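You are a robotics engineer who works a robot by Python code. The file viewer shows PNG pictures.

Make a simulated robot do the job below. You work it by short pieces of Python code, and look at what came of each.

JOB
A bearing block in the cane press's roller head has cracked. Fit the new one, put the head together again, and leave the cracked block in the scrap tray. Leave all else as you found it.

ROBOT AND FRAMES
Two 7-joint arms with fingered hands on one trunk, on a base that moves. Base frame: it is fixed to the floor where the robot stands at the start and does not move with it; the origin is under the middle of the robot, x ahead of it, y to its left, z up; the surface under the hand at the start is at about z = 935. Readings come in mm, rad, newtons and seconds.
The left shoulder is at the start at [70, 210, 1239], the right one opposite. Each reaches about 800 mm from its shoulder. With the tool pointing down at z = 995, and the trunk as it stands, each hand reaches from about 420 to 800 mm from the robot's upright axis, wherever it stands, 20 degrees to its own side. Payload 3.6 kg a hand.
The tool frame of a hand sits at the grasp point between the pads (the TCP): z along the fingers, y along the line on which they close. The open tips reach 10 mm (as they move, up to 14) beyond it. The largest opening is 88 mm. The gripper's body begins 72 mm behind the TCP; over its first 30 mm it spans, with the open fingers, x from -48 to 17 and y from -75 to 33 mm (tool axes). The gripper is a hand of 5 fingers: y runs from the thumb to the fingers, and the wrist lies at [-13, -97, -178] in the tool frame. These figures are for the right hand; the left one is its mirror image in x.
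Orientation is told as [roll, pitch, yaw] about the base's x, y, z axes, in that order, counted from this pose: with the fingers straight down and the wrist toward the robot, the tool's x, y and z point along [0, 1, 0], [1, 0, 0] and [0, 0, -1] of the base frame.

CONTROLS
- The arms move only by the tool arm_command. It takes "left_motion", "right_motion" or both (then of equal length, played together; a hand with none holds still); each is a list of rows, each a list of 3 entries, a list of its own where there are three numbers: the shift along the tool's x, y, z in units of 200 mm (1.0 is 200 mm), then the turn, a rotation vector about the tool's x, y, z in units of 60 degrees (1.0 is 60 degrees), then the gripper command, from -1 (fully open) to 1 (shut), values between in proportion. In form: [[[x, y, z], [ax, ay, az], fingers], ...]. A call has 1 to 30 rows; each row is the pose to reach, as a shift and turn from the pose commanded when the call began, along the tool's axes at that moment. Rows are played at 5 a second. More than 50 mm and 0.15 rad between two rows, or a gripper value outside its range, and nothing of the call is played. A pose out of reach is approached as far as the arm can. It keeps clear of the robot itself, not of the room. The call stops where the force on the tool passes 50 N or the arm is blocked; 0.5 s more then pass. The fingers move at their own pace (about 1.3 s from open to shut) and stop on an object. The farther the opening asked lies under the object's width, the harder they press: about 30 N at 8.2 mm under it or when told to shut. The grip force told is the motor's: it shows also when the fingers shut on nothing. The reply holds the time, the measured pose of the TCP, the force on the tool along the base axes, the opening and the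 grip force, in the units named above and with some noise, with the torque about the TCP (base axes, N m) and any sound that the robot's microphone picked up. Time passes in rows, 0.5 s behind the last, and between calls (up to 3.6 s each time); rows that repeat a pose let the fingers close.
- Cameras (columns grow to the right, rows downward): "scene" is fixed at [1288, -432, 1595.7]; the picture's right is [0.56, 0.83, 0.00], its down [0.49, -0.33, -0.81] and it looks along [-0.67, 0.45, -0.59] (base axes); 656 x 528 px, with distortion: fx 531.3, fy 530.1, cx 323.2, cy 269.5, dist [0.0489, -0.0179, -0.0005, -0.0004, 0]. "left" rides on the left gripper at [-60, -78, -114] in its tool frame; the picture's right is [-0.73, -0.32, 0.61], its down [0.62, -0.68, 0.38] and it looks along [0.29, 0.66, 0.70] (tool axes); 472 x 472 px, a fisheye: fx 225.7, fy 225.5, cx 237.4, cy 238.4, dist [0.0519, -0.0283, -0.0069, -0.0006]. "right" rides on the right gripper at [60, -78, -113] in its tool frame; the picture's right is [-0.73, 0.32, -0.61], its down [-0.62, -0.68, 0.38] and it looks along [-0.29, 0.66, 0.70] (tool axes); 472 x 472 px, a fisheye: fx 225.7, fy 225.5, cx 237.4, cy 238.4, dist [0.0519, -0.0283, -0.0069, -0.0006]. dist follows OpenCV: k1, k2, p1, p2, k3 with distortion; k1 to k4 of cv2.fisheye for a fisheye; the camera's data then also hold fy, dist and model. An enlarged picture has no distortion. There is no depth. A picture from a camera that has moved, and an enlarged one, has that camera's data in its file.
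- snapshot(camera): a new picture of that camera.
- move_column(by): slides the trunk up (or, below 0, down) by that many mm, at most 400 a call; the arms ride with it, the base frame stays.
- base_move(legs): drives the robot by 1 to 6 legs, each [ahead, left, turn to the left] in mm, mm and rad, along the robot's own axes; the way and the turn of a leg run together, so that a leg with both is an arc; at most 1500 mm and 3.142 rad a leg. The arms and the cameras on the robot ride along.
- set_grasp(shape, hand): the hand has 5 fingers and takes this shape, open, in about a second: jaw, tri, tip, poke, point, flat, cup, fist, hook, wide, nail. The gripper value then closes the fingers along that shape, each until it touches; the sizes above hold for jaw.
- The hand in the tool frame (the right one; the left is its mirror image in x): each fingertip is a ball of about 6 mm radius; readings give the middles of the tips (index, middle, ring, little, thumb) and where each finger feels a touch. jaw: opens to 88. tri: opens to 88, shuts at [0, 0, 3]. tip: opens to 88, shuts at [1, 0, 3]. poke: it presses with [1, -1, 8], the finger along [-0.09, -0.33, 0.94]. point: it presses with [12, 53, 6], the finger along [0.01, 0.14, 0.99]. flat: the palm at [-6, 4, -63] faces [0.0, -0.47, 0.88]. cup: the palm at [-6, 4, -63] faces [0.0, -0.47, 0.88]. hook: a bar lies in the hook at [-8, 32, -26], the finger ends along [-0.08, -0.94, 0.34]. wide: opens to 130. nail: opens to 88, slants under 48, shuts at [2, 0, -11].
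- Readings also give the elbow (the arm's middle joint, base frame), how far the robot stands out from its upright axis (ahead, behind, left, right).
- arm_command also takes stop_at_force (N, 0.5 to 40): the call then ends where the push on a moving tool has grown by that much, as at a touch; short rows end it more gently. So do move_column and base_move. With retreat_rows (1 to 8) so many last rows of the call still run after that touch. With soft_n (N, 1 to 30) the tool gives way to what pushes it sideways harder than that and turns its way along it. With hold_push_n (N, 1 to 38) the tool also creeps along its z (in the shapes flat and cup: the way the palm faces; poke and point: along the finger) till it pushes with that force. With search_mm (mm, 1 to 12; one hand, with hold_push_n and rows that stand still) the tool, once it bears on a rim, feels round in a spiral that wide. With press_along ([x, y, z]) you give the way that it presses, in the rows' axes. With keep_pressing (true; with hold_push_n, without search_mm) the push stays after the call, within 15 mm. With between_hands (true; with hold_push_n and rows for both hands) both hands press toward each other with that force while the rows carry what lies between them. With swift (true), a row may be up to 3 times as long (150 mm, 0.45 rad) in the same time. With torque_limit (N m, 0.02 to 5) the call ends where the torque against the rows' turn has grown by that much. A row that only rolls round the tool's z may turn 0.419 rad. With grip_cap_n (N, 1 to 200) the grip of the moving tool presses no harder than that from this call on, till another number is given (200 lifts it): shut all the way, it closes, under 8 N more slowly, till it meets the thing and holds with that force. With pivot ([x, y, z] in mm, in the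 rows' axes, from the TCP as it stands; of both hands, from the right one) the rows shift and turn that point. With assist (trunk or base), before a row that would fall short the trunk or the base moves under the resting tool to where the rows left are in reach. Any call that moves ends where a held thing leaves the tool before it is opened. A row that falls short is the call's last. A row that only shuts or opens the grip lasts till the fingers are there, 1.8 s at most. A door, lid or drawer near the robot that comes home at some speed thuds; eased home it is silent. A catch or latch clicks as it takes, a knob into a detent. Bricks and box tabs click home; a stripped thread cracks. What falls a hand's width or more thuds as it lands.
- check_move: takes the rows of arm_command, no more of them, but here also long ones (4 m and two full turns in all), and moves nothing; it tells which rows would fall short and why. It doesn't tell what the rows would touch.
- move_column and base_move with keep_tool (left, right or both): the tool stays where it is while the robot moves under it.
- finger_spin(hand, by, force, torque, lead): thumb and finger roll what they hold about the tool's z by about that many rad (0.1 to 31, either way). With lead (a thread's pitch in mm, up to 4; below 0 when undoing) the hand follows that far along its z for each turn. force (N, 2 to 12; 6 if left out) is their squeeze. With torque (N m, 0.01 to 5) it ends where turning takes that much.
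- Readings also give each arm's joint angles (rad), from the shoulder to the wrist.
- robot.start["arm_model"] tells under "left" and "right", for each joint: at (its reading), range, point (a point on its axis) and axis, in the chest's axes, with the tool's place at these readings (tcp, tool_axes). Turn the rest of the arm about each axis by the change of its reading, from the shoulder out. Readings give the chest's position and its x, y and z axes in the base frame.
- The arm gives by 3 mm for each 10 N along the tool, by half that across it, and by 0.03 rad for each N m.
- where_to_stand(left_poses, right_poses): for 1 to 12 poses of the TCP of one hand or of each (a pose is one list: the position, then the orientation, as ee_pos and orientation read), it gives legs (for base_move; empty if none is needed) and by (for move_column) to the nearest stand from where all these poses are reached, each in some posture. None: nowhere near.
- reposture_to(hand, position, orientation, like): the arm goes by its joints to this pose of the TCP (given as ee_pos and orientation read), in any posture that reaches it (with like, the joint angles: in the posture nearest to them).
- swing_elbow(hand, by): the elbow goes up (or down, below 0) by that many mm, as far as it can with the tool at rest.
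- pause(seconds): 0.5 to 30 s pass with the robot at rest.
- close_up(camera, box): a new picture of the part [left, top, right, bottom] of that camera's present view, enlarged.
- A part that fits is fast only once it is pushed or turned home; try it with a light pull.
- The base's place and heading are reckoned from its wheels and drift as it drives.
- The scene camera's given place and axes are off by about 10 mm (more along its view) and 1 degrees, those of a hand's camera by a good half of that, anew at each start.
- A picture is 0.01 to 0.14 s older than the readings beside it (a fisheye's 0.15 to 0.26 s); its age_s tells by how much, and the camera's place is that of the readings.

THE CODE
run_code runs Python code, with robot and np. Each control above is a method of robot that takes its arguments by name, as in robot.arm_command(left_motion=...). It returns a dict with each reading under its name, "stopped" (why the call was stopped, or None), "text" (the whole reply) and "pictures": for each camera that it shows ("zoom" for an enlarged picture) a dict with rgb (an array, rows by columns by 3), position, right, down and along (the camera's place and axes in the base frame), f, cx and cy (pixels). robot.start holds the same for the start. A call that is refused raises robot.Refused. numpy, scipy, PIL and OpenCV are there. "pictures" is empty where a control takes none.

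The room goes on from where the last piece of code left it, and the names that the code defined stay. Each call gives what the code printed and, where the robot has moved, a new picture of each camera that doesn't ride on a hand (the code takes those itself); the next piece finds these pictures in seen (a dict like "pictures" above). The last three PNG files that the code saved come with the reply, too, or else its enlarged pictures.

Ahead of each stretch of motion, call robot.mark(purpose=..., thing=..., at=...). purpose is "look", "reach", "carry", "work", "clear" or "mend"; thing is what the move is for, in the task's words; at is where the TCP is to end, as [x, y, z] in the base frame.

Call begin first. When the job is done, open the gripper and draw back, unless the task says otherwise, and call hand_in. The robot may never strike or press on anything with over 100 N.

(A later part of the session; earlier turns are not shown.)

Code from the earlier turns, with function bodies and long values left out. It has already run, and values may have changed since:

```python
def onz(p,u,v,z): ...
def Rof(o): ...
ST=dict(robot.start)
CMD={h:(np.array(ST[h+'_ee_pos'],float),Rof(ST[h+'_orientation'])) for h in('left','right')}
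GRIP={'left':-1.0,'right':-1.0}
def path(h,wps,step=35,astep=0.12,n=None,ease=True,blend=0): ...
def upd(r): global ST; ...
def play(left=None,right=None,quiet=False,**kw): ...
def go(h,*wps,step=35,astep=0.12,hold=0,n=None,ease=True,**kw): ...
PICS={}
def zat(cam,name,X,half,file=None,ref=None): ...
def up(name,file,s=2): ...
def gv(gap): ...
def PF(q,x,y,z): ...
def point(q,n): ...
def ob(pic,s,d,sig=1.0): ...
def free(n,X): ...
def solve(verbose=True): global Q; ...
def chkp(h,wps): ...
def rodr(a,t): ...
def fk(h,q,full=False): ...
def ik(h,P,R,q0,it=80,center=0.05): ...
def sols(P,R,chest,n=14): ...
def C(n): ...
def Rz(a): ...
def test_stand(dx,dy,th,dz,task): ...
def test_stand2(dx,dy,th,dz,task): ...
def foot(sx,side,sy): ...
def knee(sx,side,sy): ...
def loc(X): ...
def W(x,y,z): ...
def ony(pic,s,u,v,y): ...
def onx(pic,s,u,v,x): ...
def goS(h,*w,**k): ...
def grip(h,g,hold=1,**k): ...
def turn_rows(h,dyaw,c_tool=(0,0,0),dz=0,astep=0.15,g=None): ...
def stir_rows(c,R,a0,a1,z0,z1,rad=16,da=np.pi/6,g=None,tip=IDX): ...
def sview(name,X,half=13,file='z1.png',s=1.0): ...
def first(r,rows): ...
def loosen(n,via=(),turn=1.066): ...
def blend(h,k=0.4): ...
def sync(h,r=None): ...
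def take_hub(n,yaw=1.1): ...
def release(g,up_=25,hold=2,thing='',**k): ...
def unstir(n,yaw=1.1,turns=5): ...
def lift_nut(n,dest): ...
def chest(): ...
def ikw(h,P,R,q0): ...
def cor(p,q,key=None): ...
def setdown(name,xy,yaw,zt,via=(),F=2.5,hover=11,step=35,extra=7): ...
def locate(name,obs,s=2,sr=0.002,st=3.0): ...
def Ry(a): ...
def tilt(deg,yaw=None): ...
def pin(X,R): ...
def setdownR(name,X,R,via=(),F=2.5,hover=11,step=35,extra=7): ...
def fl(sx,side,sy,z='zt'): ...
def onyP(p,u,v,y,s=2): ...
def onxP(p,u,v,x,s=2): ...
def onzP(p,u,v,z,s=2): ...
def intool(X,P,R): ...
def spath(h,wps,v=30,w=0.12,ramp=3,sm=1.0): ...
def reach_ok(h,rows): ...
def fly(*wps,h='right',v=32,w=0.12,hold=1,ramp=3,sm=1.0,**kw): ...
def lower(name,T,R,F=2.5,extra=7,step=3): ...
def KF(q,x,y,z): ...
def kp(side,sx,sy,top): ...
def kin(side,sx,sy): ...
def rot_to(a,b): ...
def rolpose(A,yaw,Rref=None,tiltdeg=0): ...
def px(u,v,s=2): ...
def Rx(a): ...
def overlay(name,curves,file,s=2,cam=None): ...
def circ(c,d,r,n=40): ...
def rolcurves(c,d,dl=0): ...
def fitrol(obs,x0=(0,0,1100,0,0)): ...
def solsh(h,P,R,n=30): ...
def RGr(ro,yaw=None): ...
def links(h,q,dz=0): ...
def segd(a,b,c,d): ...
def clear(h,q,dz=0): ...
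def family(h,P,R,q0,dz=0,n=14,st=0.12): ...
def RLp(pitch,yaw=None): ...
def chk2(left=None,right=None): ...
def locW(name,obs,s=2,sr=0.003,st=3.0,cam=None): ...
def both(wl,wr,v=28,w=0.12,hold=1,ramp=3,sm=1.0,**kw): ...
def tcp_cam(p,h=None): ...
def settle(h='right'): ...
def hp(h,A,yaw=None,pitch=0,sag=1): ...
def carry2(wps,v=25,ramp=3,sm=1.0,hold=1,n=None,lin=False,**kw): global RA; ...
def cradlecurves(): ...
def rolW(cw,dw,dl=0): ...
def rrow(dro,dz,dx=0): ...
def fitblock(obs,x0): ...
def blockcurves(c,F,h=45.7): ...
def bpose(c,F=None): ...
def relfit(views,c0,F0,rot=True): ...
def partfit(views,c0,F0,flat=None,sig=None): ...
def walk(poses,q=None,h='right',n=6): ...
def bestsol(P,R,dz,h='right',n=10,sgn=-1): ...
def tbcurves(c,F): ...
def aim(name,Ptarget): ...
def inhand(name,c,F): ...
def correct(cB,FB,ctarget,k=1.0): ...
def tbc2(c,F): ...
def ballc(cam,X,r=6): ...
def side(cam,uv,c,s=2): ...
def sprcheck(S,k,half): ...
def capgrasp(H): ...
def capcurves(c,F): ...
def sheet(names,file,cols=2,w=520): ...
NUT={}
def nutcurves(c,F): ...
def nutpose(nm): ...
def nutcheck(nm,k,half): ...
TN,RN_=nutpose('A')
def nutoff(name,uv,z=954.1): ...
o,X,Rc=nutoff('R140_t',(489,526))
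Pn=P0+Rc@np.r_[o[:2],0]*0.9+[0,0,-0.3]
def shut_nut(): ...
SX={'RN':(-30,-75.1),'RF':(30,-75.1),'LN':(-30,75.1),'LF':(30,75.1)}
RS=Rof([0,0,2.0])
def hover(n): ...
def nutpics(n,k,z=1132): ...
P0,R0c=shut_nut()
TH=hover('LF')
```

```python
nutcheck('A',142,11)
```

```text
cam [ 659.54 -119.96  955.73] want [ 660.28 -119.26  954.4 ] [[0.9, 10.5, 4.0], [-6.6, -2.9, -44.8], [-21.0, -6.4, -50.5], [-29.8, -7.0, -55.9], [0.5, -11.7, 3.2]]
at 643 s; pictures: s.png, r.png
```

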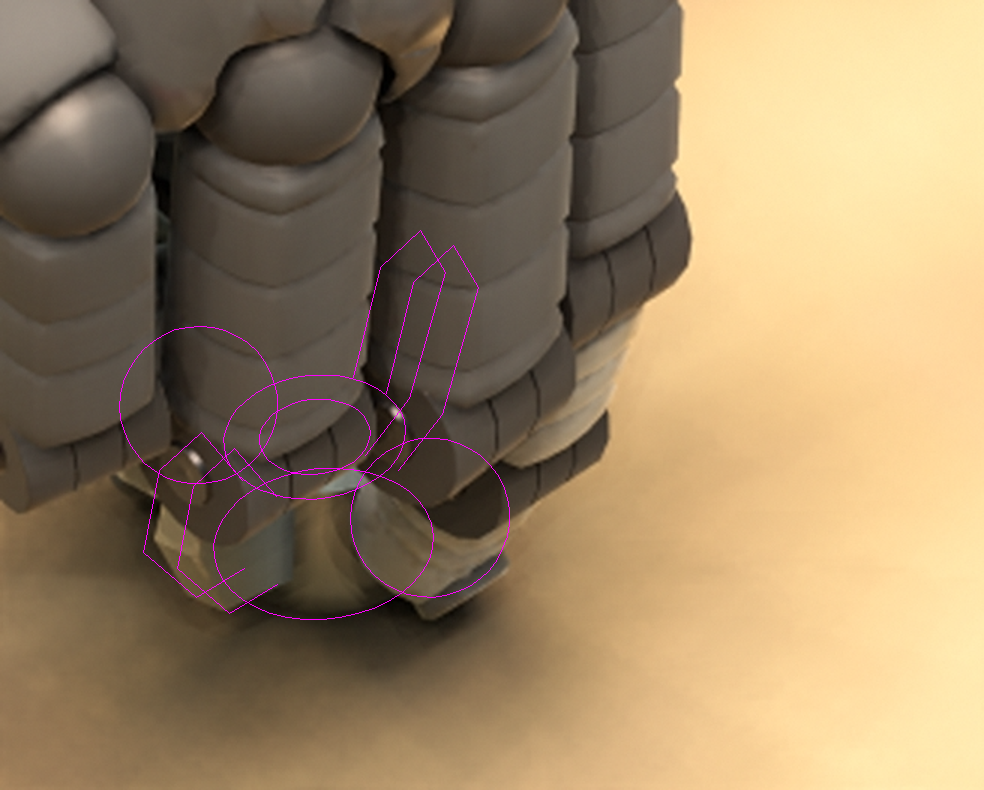

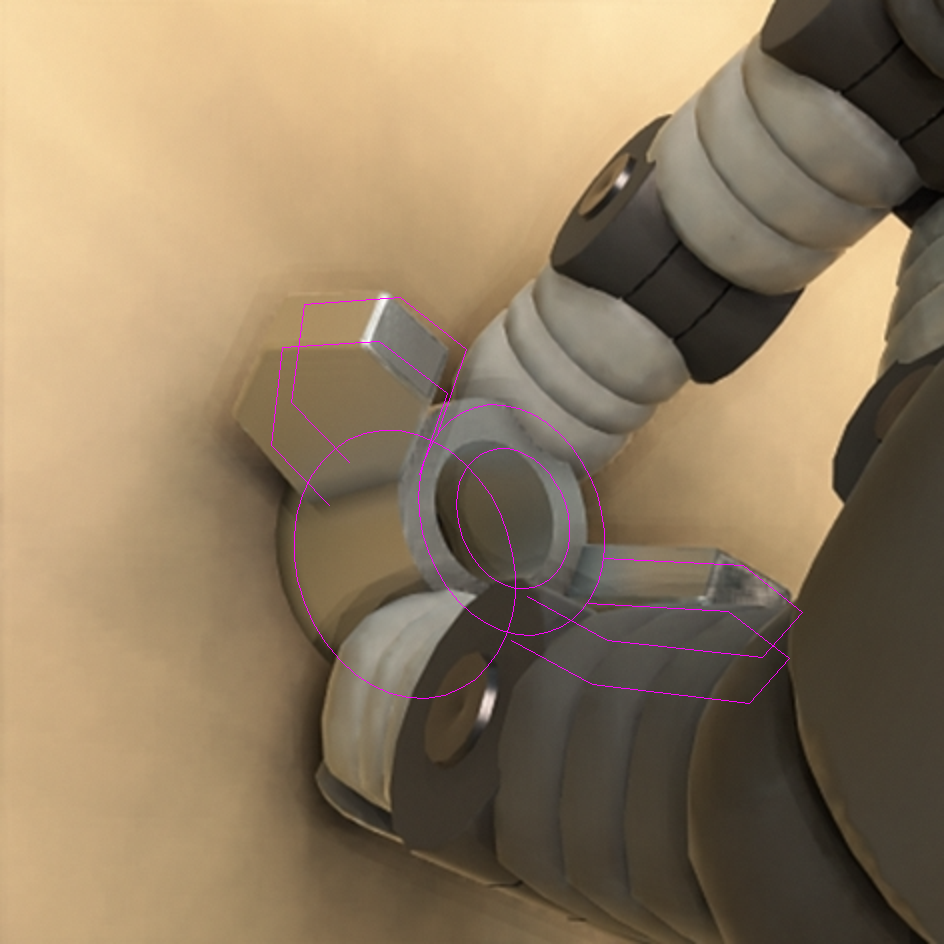

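```python
TH=hover('LF'); P0,R0c=CMD['right']
robot.mark(purpose='carry',thing='wing nut',at=(TH-[0,0,12]).tolist())
r=go('right',(P0+[0,0,16],R0c),step=8,ease=False); print(r['right_fingertips'])
zat('right','R143_t',P0+[0,0,14],42); Pc,Rc=tcp_cam(PICS['R143_t'])
overlay('R143_t',nutcurves(Pc+Rc@np.array([0.5,0,11.4]),Rz(NUT['A'][1])),'r.png',2)
```

```text
t=644.3 stopped=None
 right pos [660.2, -121.8, 970.5] ori [-0.001, -0.004, 0.401] F [0.0, -0.1, 0.0] T [0.01, -0.01, -0.01] gap 6.7 gf 4.7
 right_touch: [[1.9, 6.5, 4.6], None, None, None, [1.1, -6.4, 5.3]]
 right joints allow a turn about the tool's z of: [2.094, -1.92]
 stops so far: 1, the hardest at 58 N
[[0.9, 10.5, 4.0], [-6.9, -2.4, -47.2], [-20.1, -6.1, -52.4], [-31.5, -6.4, -57.1], [-0.8, -11.0, 3.2]]
at 644 s; pictures: scene, r.png
```

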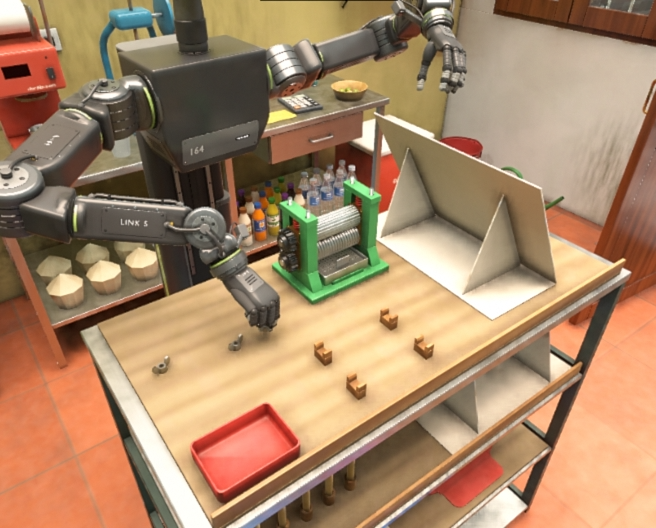

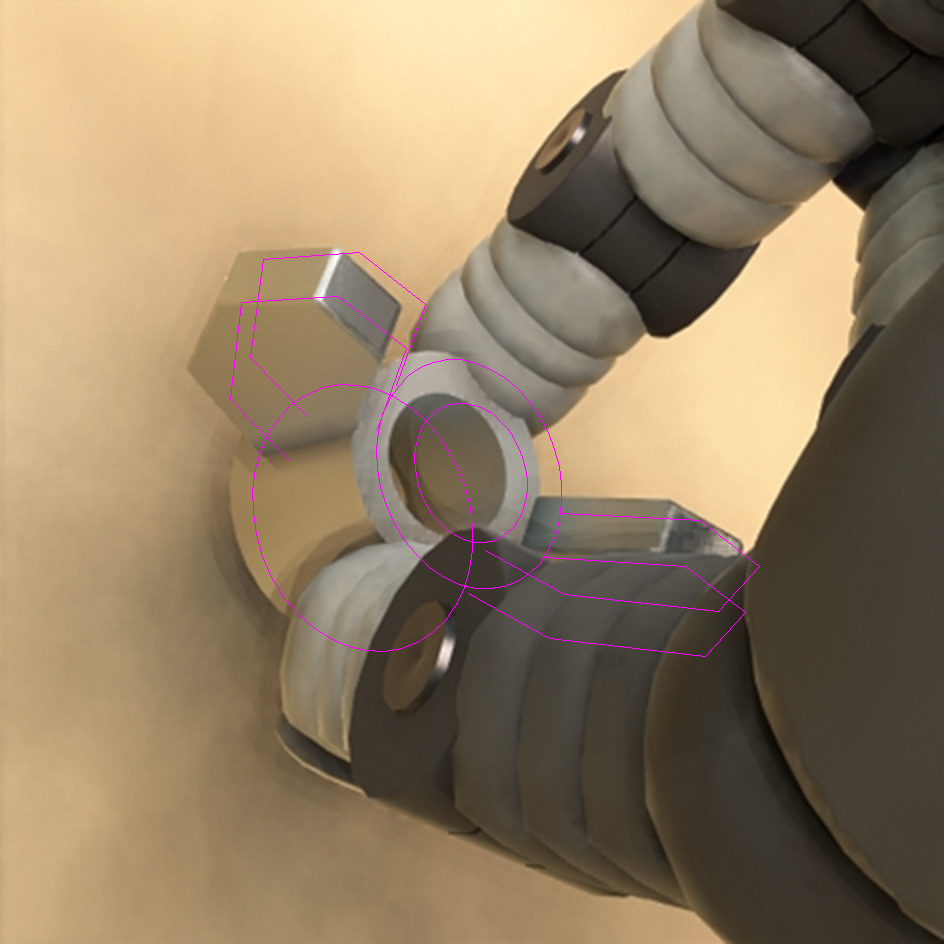

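```python
robot.mark(purpose='mend',thing='wing nut',at=(P0-[0,0,2]).tolist())
r=go('right',(P0+[0,0,0.3],R0c),step=6,hold=0,quiet=True)
P1=P0+R0c@np.array([0.4,0,0])
r=play(right=[(P0,R0c,gv(12)),(P0,R0c,gv(17)),(P1,R0c,gv(21)),(P1-[0,0,1],R0c,gv(21)),(P1-[0,0,2],R0c,gv(21)),(P1-[0,0,2],R0c,gv(21))],grip_cap_n=5)
nutcheck('A',144,16.5)
```

```text
t=648.1 stopped=None
 right pos [659.6, -120.7, 953.1] ori [-0.001, -0.006, 0.401] F [0.2, -0.2, 2.1] T [-0.03, 0.01, -0.01] gap 21.8 gf 0.1
 right_touch: [[3.0, 18.2, 9.4], None, None, None, [3.6, -19.9, 10.5]]
 right joints allow a turn about the tool's z of: [2.094, -1.92]
 stops so far: 1, the hardest at 58 N
cam [ 659.38 -122.82  954.41] want [ 660.28 -119.26  954.4 ] [[-0.1, 15.4, 3.5], [-7.0, -2.9, -39.9], [-20.2, -5.9, -47.1], [-29.3, -6.8, -52.4], [-0.4, -17.1, 1.8]]
at 648 s; pictures: scene, s.png, r.png
```

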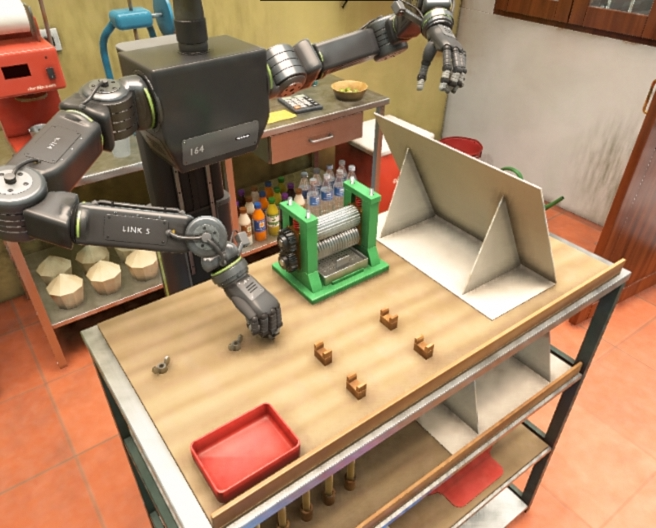

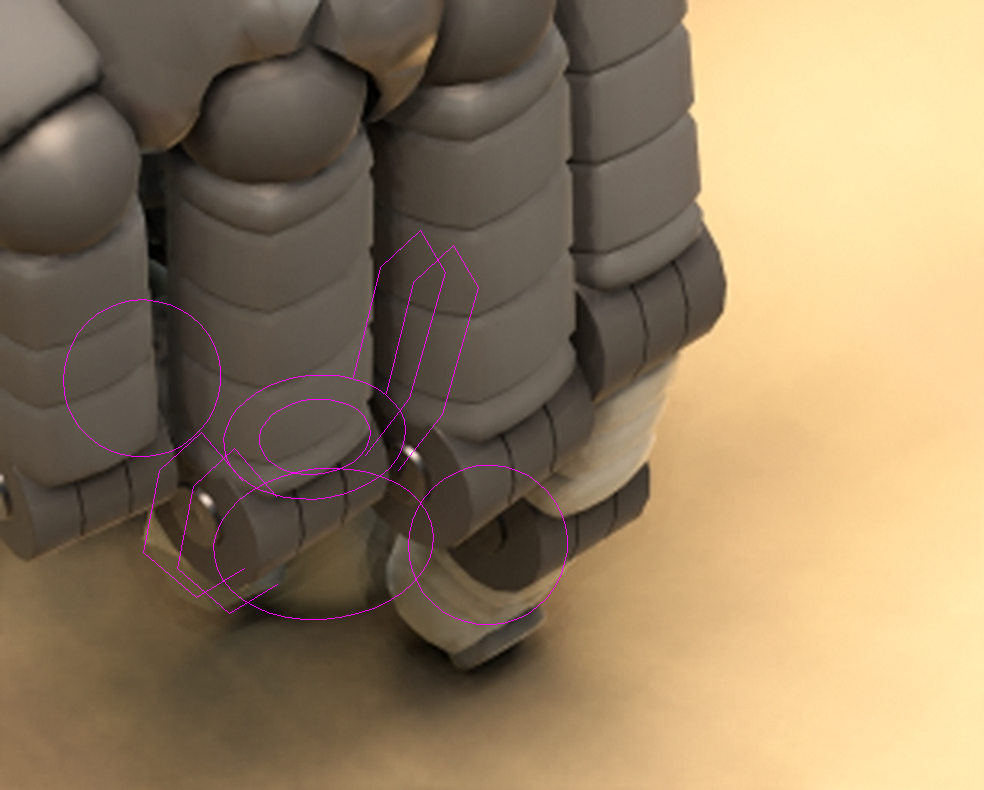

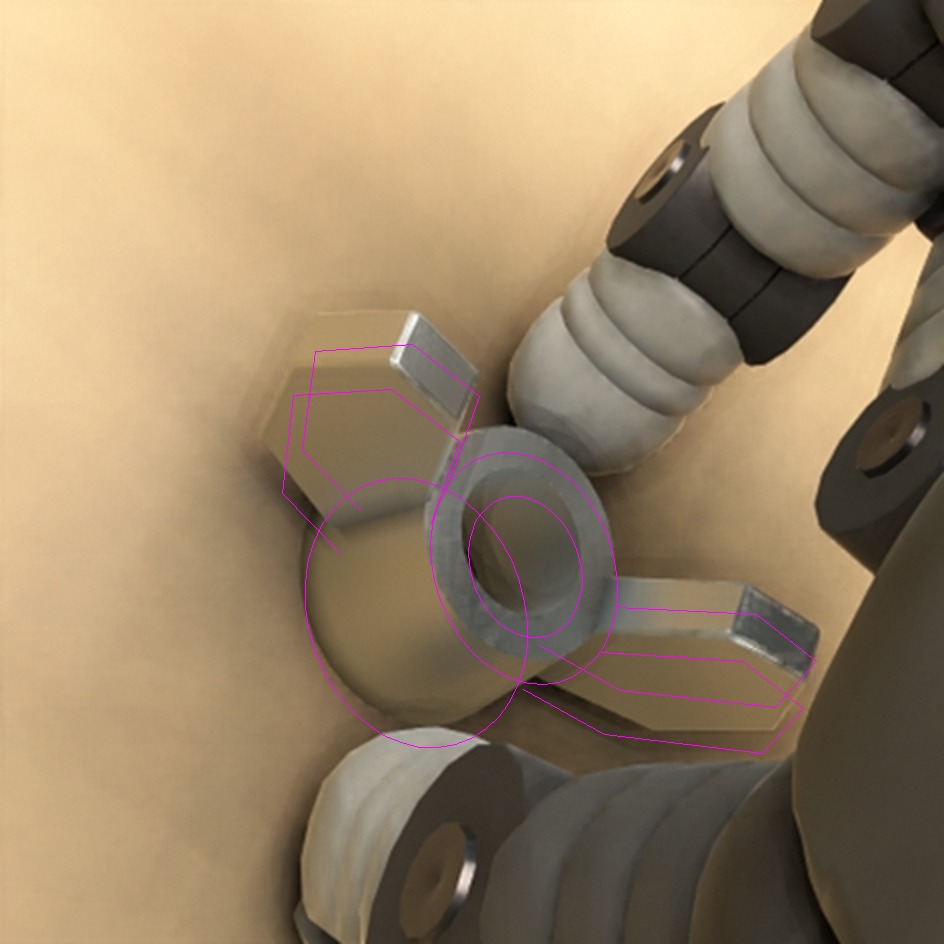

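```python
o,X,Rc=nutoff('R144_t',(521,541),tcp_cam(PICS['R144_t'])[0][2]+0.9); print(o)
P0,_=CMD['right']; Pn=P0+Rc@np.r_[o[:2],0]+[0,0,0.3]
r=play(right=[(Pn,RN_,gv(21)),(Pn,RN_,gv(21)),(Pn,RN_,gv(17)),(Pn,RN_,1),(Pn,RN_,1),(Pn,RN_,1),(Pn,RN_,1)],grip_cap_n=4.5); print(r['right_fingertips'])
nutcheck('A',145,11.5)
```

```text
[ 1.56  0.44 -0.9 ]
t=649.9 stopped=None
 right pos [659.5, -119.7, 954.2] ori [-0.001, -0.004, 0.401] F [0.7, 0.5, 1.4] T [-0.01, 0.02, -0.01] gap 14.5 gf 3.2
 left_mean force: [-0.05, 0.13, -0.19]
 right_mean force: [-0.24, 0.03, 1.24]
 right_touch: [[1.6, 8.0, 3.7], None, None, None, [2.3, -9.6, 4.6]]
 right joints allow a turn about the tool's z of: [2.094, -1.92]
 stops so far: 1, the hardest at 58 N
[[0.5, 11.6, 2.8], [-6.8, -3.6, -44.9], [-20.4, -5.4, -50.3], [-30.4, -6.8, -55.9], [-0.5, -11.9, 1.6]]
cam [ 659.51 -119.18  953.24] want [ 660.28 -119.26  954.4 ] [[0.5, 11.6, 2.8], [-6.8, -3.6, -44.9], [-20.4, -5.4, -50.3], [-30.4, -6.8, -55.9], [-0.5, -11.9, 1.6]]
at 650 s; pictures: scene, s.png, r.png
```

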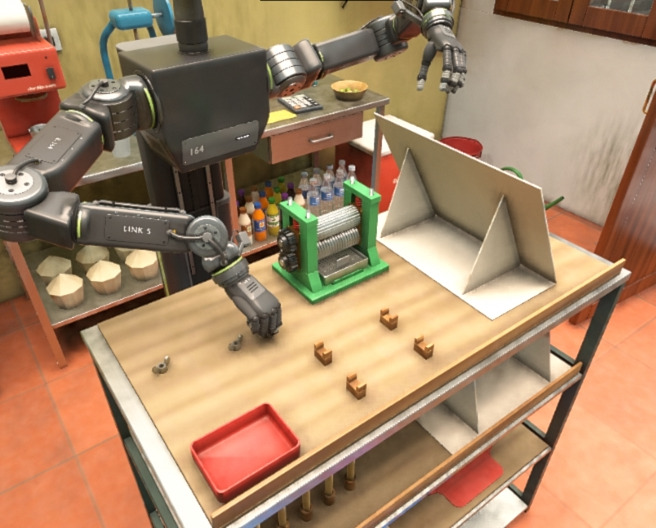

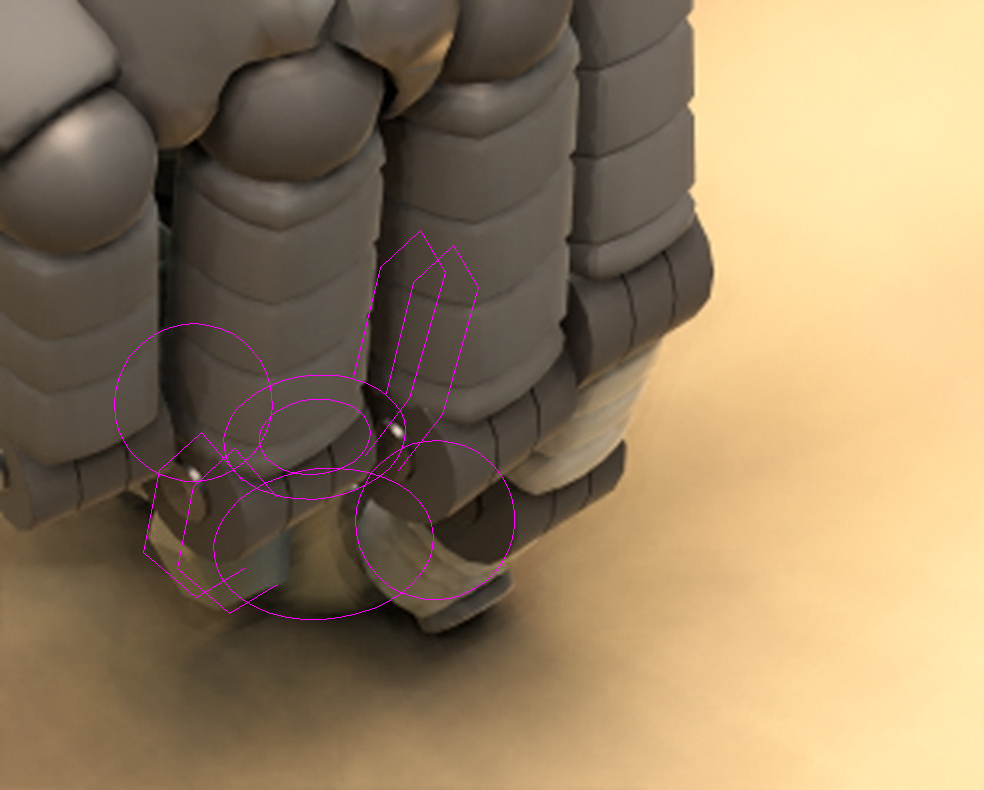

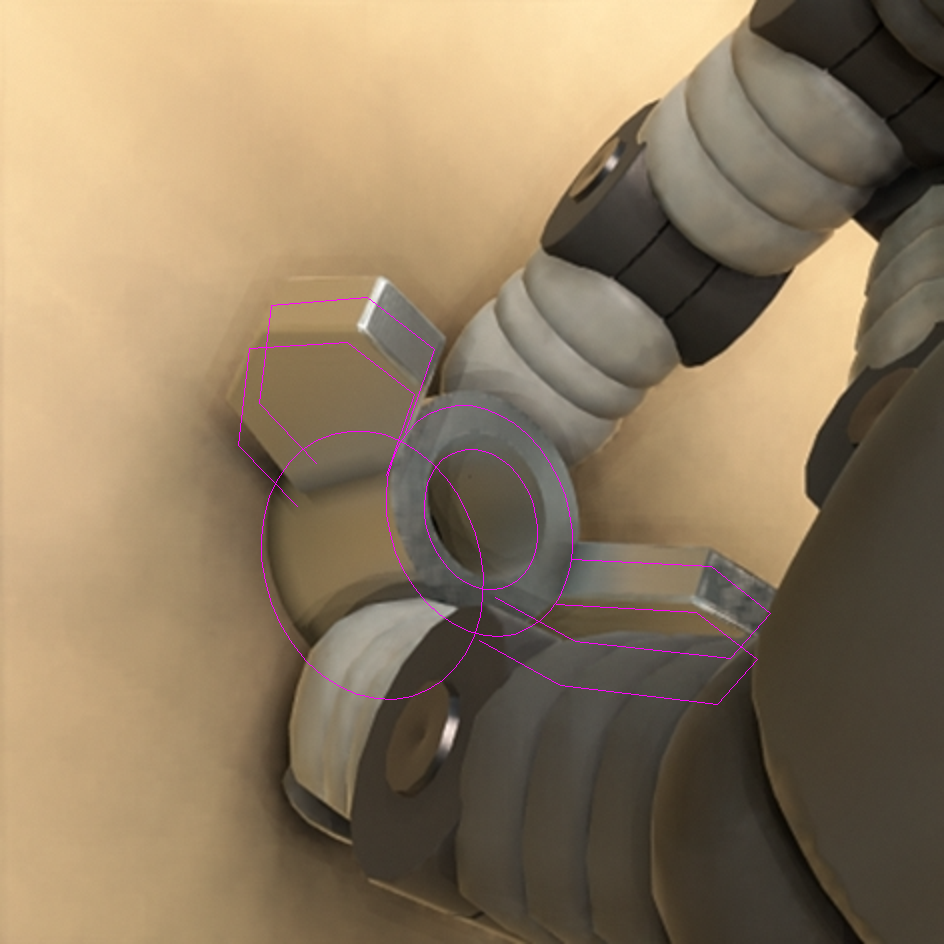

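```python
P0,R0c=CMD['right']
def hover(n): return W(*SX[n],1128.6+3.5+10.6)-RS@np.array([1.0,0,0])
TH=hover('LF')
robot.mark(purpose='carry',thing='wing nut',at=(TH-[0,0,12]).tolist())
r=fly((P0+[0,0,45],R0c),(np.array([650,-50,1110.]),Rof([0,0,1.0])),(np.array([615,60,1172.]),Rof([0,0,1.6])),(TH+[3,-14,24],RS),(TH,RS),v=30,w=0.13,hold=2,grip_cap_n=4.5)
nutpics('LF',146)
```

```text
t=654.6 stopped=None
 right pos [591.0, 169.4, 1143.8] ori [-0.003, -0.002, 1.998] F [-0.7, 0.4, -1.1] T [0.0, 0.0, -0.01] gap 11.3 gf 3.3
 left_mean force: [0.27, -0.15, -0.28]
 right_mean force: [-0.03, -0.01, -0.26]
 right_touch: [[2.3, 7.3, 4.1], None, None, None, [2.0, -6.5, 3.1]]
 right joints allow a turn about the tool's z of: [2.443, -0.349]
 stops so far: 1, the hardest at 58 N
at 655 s; pictures: scene, r.png, s.png, l.png
```

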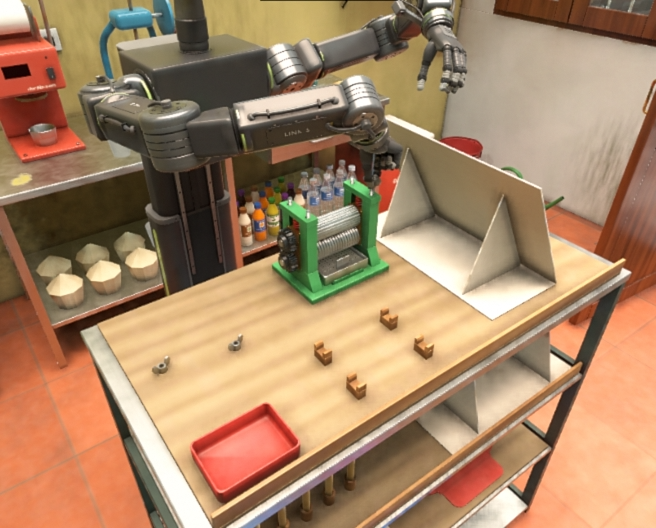

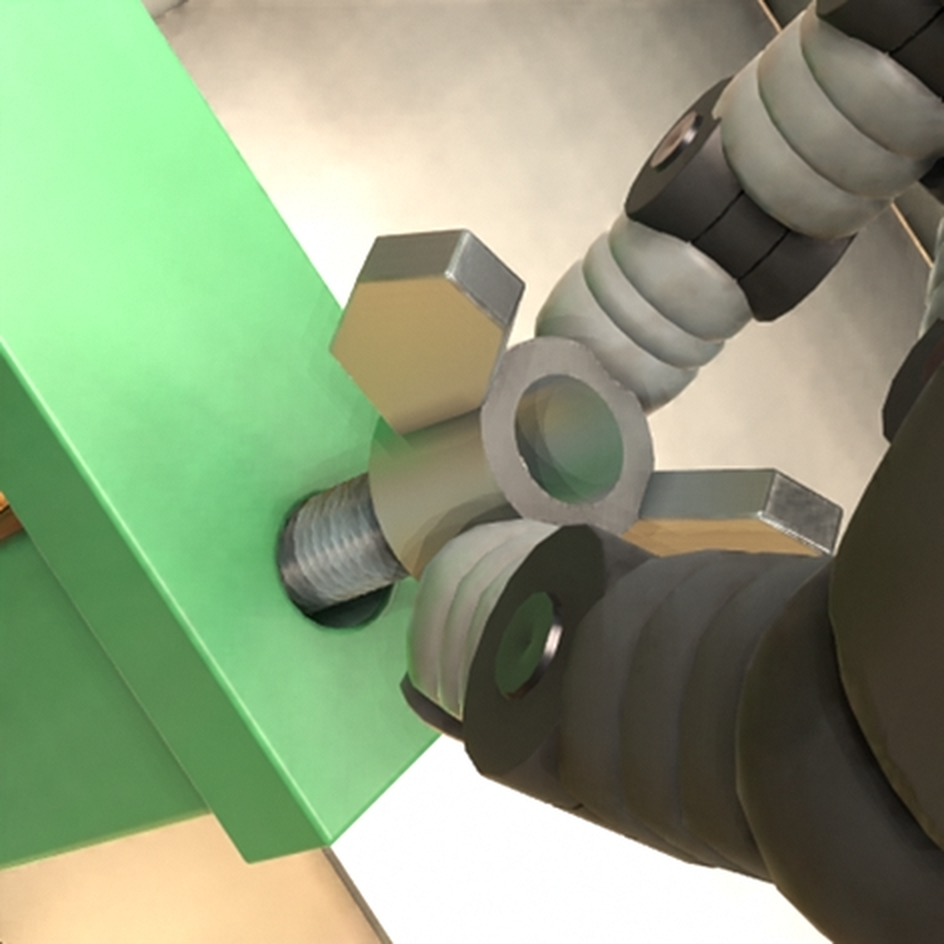

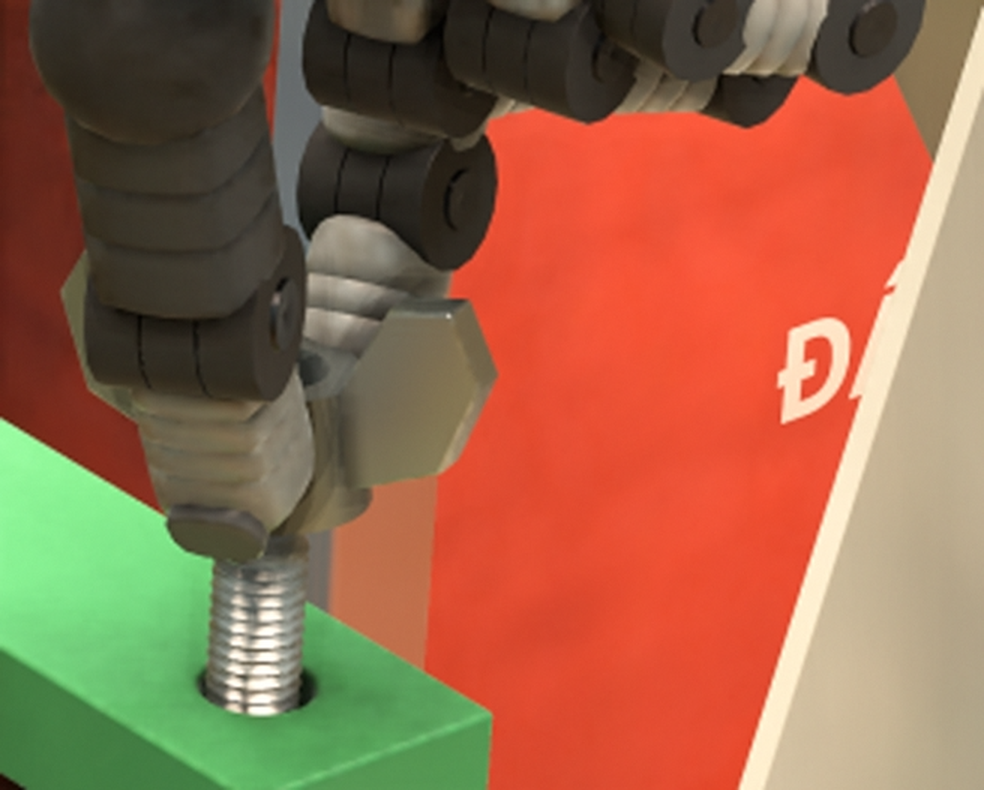

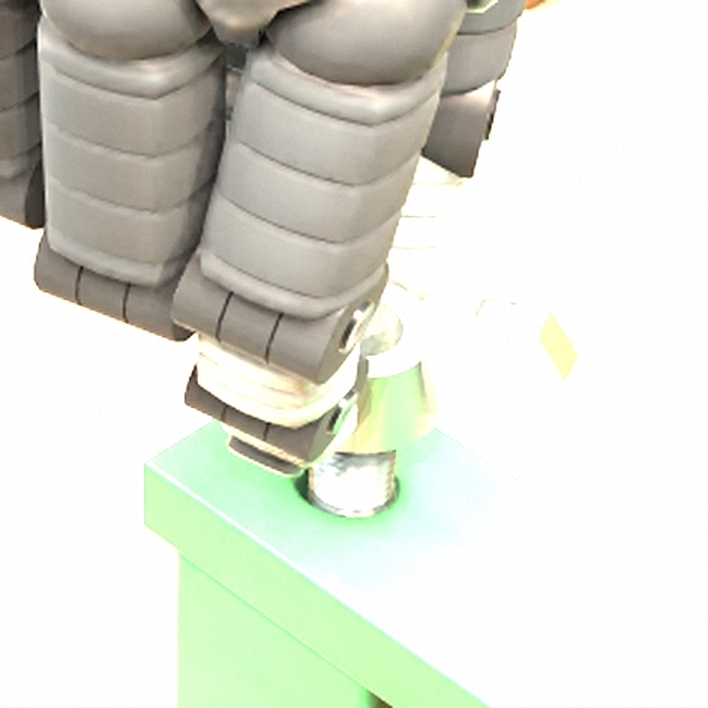

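```python
cP=W(30,75.1,1128.6)
def sides(cP,L):
    for nm,s,pts in L:
        for lab,uv in pts:
            d,n,z=side(C(nm),uv,cP,s); print(nm,lab,round(d,2),n.round(2),round(z,1))
sides(cP,[('R146_t',2,[('stud',(335,484)),('stud',(385,587)),('top',(569,438))]),('S_n146',1.5,[('stud',(210,640)),('stud',(303,640)),('base',(371,500))]),('L146_t',1.5,[('stud',(308,480)),('stud',(396,480)),('base',(440,405))])])
B=[((16,1.6,19.3),(446,276)),((16,-1.6,19.3),(468,229)),((11,1.6,19.3),(504,323)),((11,-1.6,19.3),(524,286)),((18.6,1.6,13),(357,281)),((18.6,-1.6,13),(376,236)),((0,0,11.1),(569,438)),((-11,1.6,19.3),(763,514)),((-11,-1.6,19.3),(776,469)),((-16,-1.6,19.3),(841,509))]
Bs=[((-16,1.6,19.3),(451,313)),((-16,-1.6,19.3),(468,299)),((-11,1.6,19.3),(388,312)),((-18.6,-1.6,13),(497,374)),((18.6,1.6,13),(61,293))]
c,F=partfit([(C('R146_t'),2,B),(C('S_n146'),1.5,Bs)],cP+[0,0,3],Rz(2+np.pi/2),sig=[1.5,0.2]); print(loc(c))
overlay('S_n146',nutcurves(c,F),'s.png',1.5)
```

```text
R146_t stud -5.51 [ 0.98 -0.2 ] 1117.5
R146_t stud 2.66 [ 0.96 -0.28] 1118.7
R146_t top -2.07 [ 0.97 -0.23] 1143.9
S_n146 stud -3.94 [0.64 0.77] 1117.9
S_n146 stud 3.68 [0.65 0.76] 1118.3
S_n146 base 8.46 [0.65 0.76] 1131.4
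L146_t stud -3.85 [-0.75 -0.66] 1113.1
L146_t stud 4.23 [-0.77 -0.63] 1115.1
L146_t base 7.46 [-0.78 -0.62] 1128.5
c [ 588.7  169.3 1131.7] yaw -2.694 F [[-0.9, 0.43, 0.0], [-0.43, -0.9, -0.03], [-0.01, -0.03, 1.0]] rms 1.94 shifts [array([ 0.3, -0.5, -0. ]), array([-0.,  0.,  0.])]
[  28.2   76.9 1131.7]
at 655 s; pictures: s.png
```

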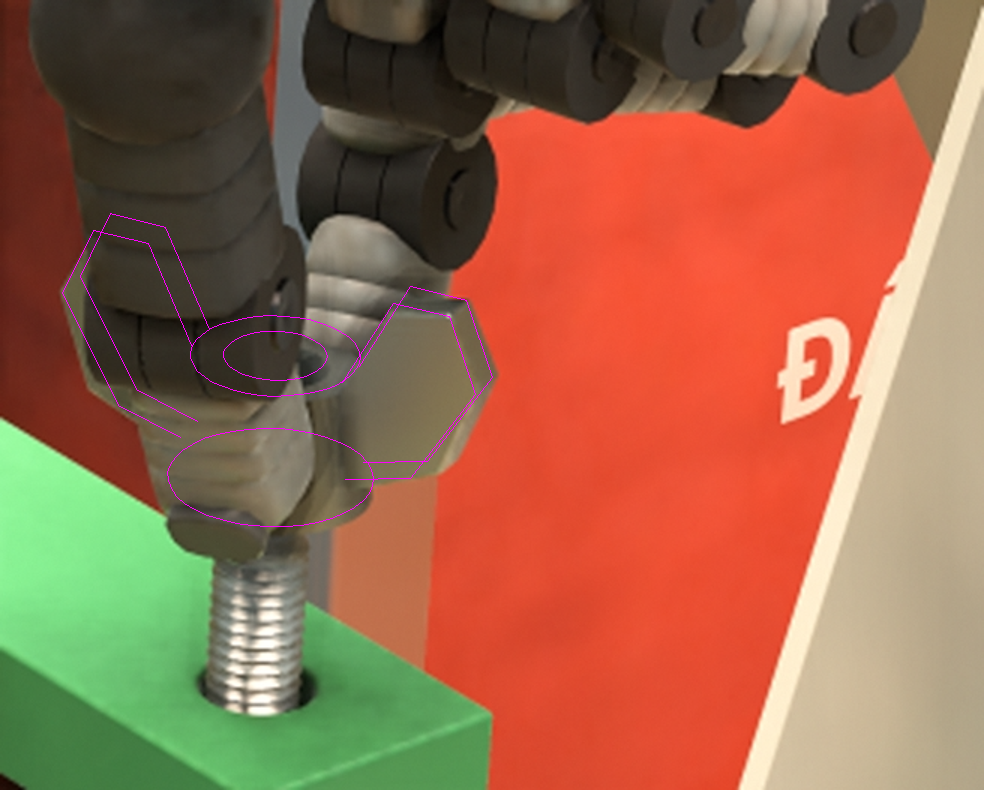

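```python
P0,R0c=CMD['right']; Pn=P0+[0.5,-0.9,-0.8]
robot.mark(purpose='work',thing='wing nut',at=(Pn-[0,0,11]).tolist())
r=play(right=[(Pn,RS,1)]*2+[(Pn-[0,0,z],RS,1) for z in np.arange(1.5,15.1,1.5)],stop_at_force=1.8)
nutpics('LF',147,1126); print(tcp_cam(PICS['R147_t'])[0],tcp_cam(PICS['R146_t'])[0])
```

```text
t=656.6 stopped=stopped in row 8 (right hand): the force on the tool changed by as much as was asked; the commanded pose now lies on the row's line, as far along as the tool got
 right pos [592.6, 168.9, 1138.1] ori [-0.003, -0.002, 1.998] F [0.7, 0.4, -0.6] T [0.03, 0.02, -0.01] gap 11.1 gf 2.7
 right_touch: [[2.1, 7.8, 3.9], None, None, None, [2.1, -5.6, 3.4]]
 right joints allow a turn about the tool's z of: [2.443, -0.349]
 stops so far: 1, the hardest at 58 N
 stopped in row 8 (right hand): the force on the tool changed by as much as was asked; the commanded pose now lies on the row's line, as far along as the tool got
[ 592.47  166.71 1138.05] [ 590.43  168.45 1144.16]
at 657 s; pictures: scene, r.png, s.png, l.png
```

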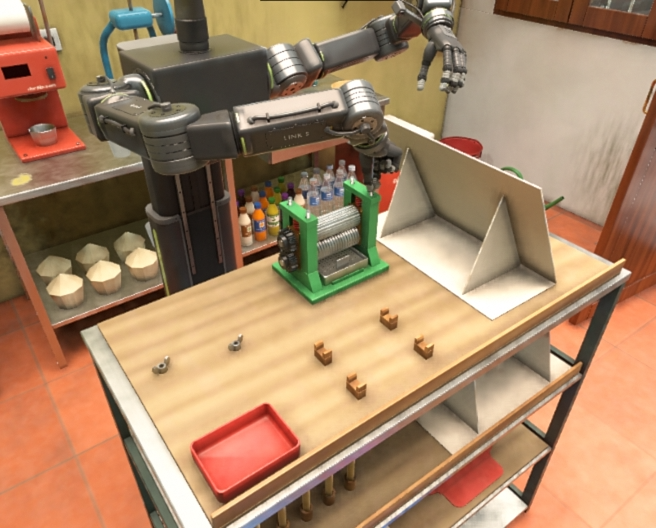

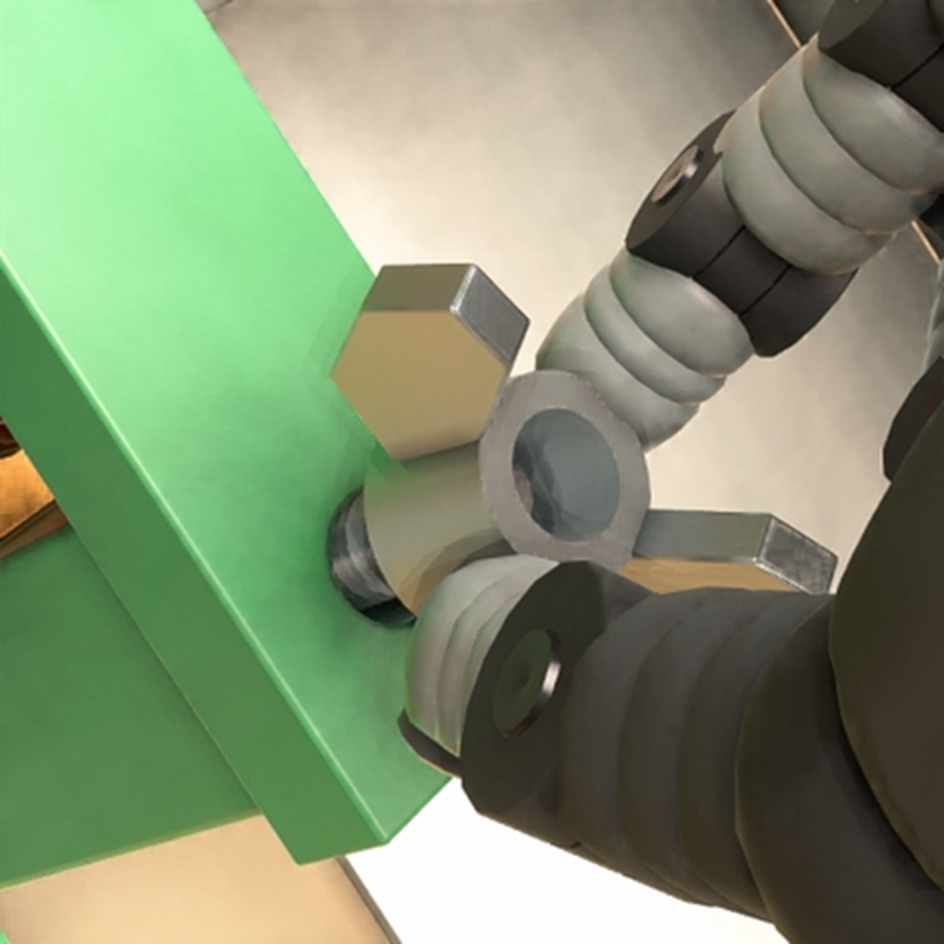

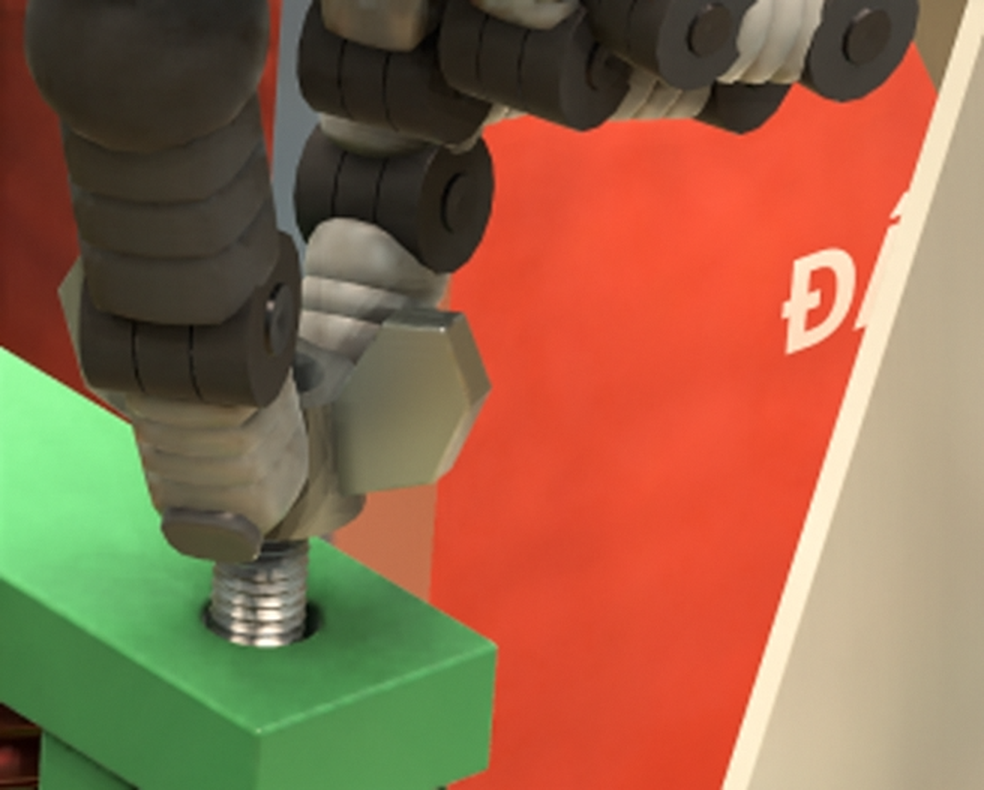

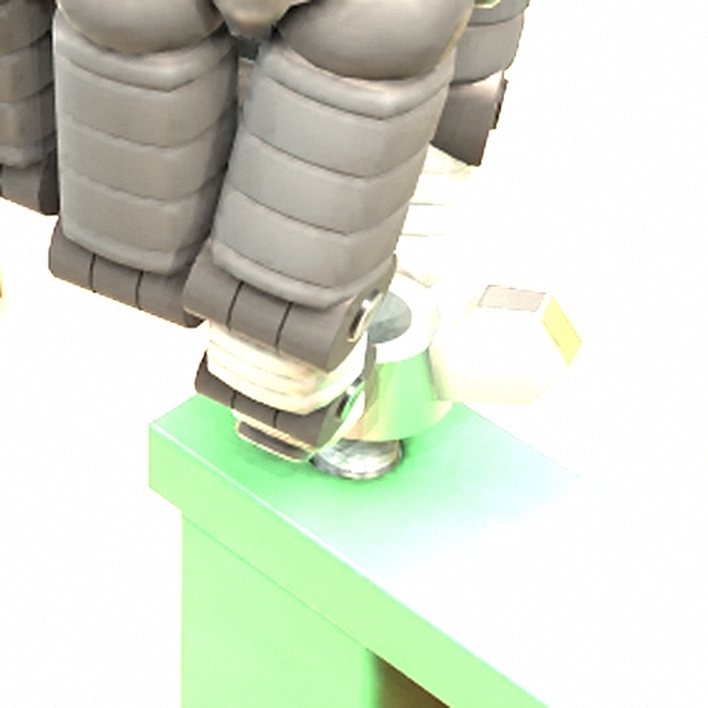

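```python
sides(cP,[('R147_t',2,[('stud',(355,497)),('top',(566,474))]),('S_n147',1.5,[('stud',(213,600)),('stud',(307,600)),('base',(366,505))]),('L147_t',1.5,[('stud',(316,455)),('stud',(401,450)),('base',(452,405))])])
B=[((16,1.6,19.3),(451,311)),((16,-1.6,19.3),(473,264)),((11,1.6,19.3),(510,362)),((11,-1.6,19.3),(529,320)),((18.6,1.6,13),(361,312)),((18.6,-1.6,13),(382,265)),((0,0,11.1),(566,474)),((-11,1.6,19.3),(758,559)),((-11,-1.6,19.3),(772,514)),((-16,-1.6,19.3),(837,559))]
Bs=[((-16,1.6,19.3),(443,325)),((-16,-1.6,19.3),(462,313)),((-11,1.6,19.3),(383,323)),((-18.6,-1.6,13),(491,388)),((18.6,1.6,13),(58,294))]
c,F=partfit([(C('R147_t'),2,B),(C('S_n147'),1.5,Bs)],cP+[0,0,-3],Rz(2+np.pi/2),sig=[1.5,0.2]); print(loc(c),CMD['right'][0])
```

```text
R147_t stud -4.24 [ 0.98 -0.19] 1113.5
R147_t top 0.08 [ 0.97 -0.23] 1136.3
S_n147 stud -3.95 [0.64 0.77] 1115.1
S_n147 stud 3.78 [0.65 0.76] 1115.6
S_n147 base 8.08 [0.65 0.76] 1124.6
L147_t stud -3.27 [-0.75 -0.66] 1110.9
L147_t stud 4.5 [-0.77 -0.63] 1113.8
L147_t base 8.61 [-0.79 -0.62] 1122.6
c [ 589.7  167.7 1126. ] yaw -2.717 F [[-0.91, 0.41, 0.03], [-0.41, -0.91, -0.04], [0.01, -0.05, 1.0]] rms 1.96 shifts [array([-0.4, -0.9,  0.8]), array([ 0.,  0., -0.])]
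[  29.2   75.3 1126. ] [ 592.6  168.9 1138.1]
at 657 s; pictures: none, as the robot has not moved
```

```python
P0,R0c=CMD['right']
r=play(right=[(P0-[0,0,z],R0c,1) for z in np.arange(1.5,10.6,1.5)],stop_at_force=3)
nutpics('LF',148,1126); print(tcp_cam(PICS['R148_t'])[0])
```

```text
t=658.7 stopped=stopped in row 7 (right hand): the force on the tool changed by as much as was asked; the commanded pose now lies on the row's line, as far along as the tool got
 right pos [591.5, 169.0, 1129.8] ori [-0.003, -0.002, 1.998] F [-0.1, 1.6, 1.5] T [0.03, 0.05, -0.05] gap 9.9 gf 4.6
 right_touch: [[0.8, 7.2, 4.1], None, None, None, [0.2, -5.8, 3.1]]
 right joints allow a turn about the tool's z of: [2.443, -0.349]
 stops so far: 1, the hardest at 58 N
 stopped in row 7 (right hand): the force on the tool changed by as much as was asked; the commanded pose now lies on the row's line, as far along as the tool got
[ 593.04  166.24 1130.28]
at 659 s; pictures: scene, r.png, s.png, l.png
```

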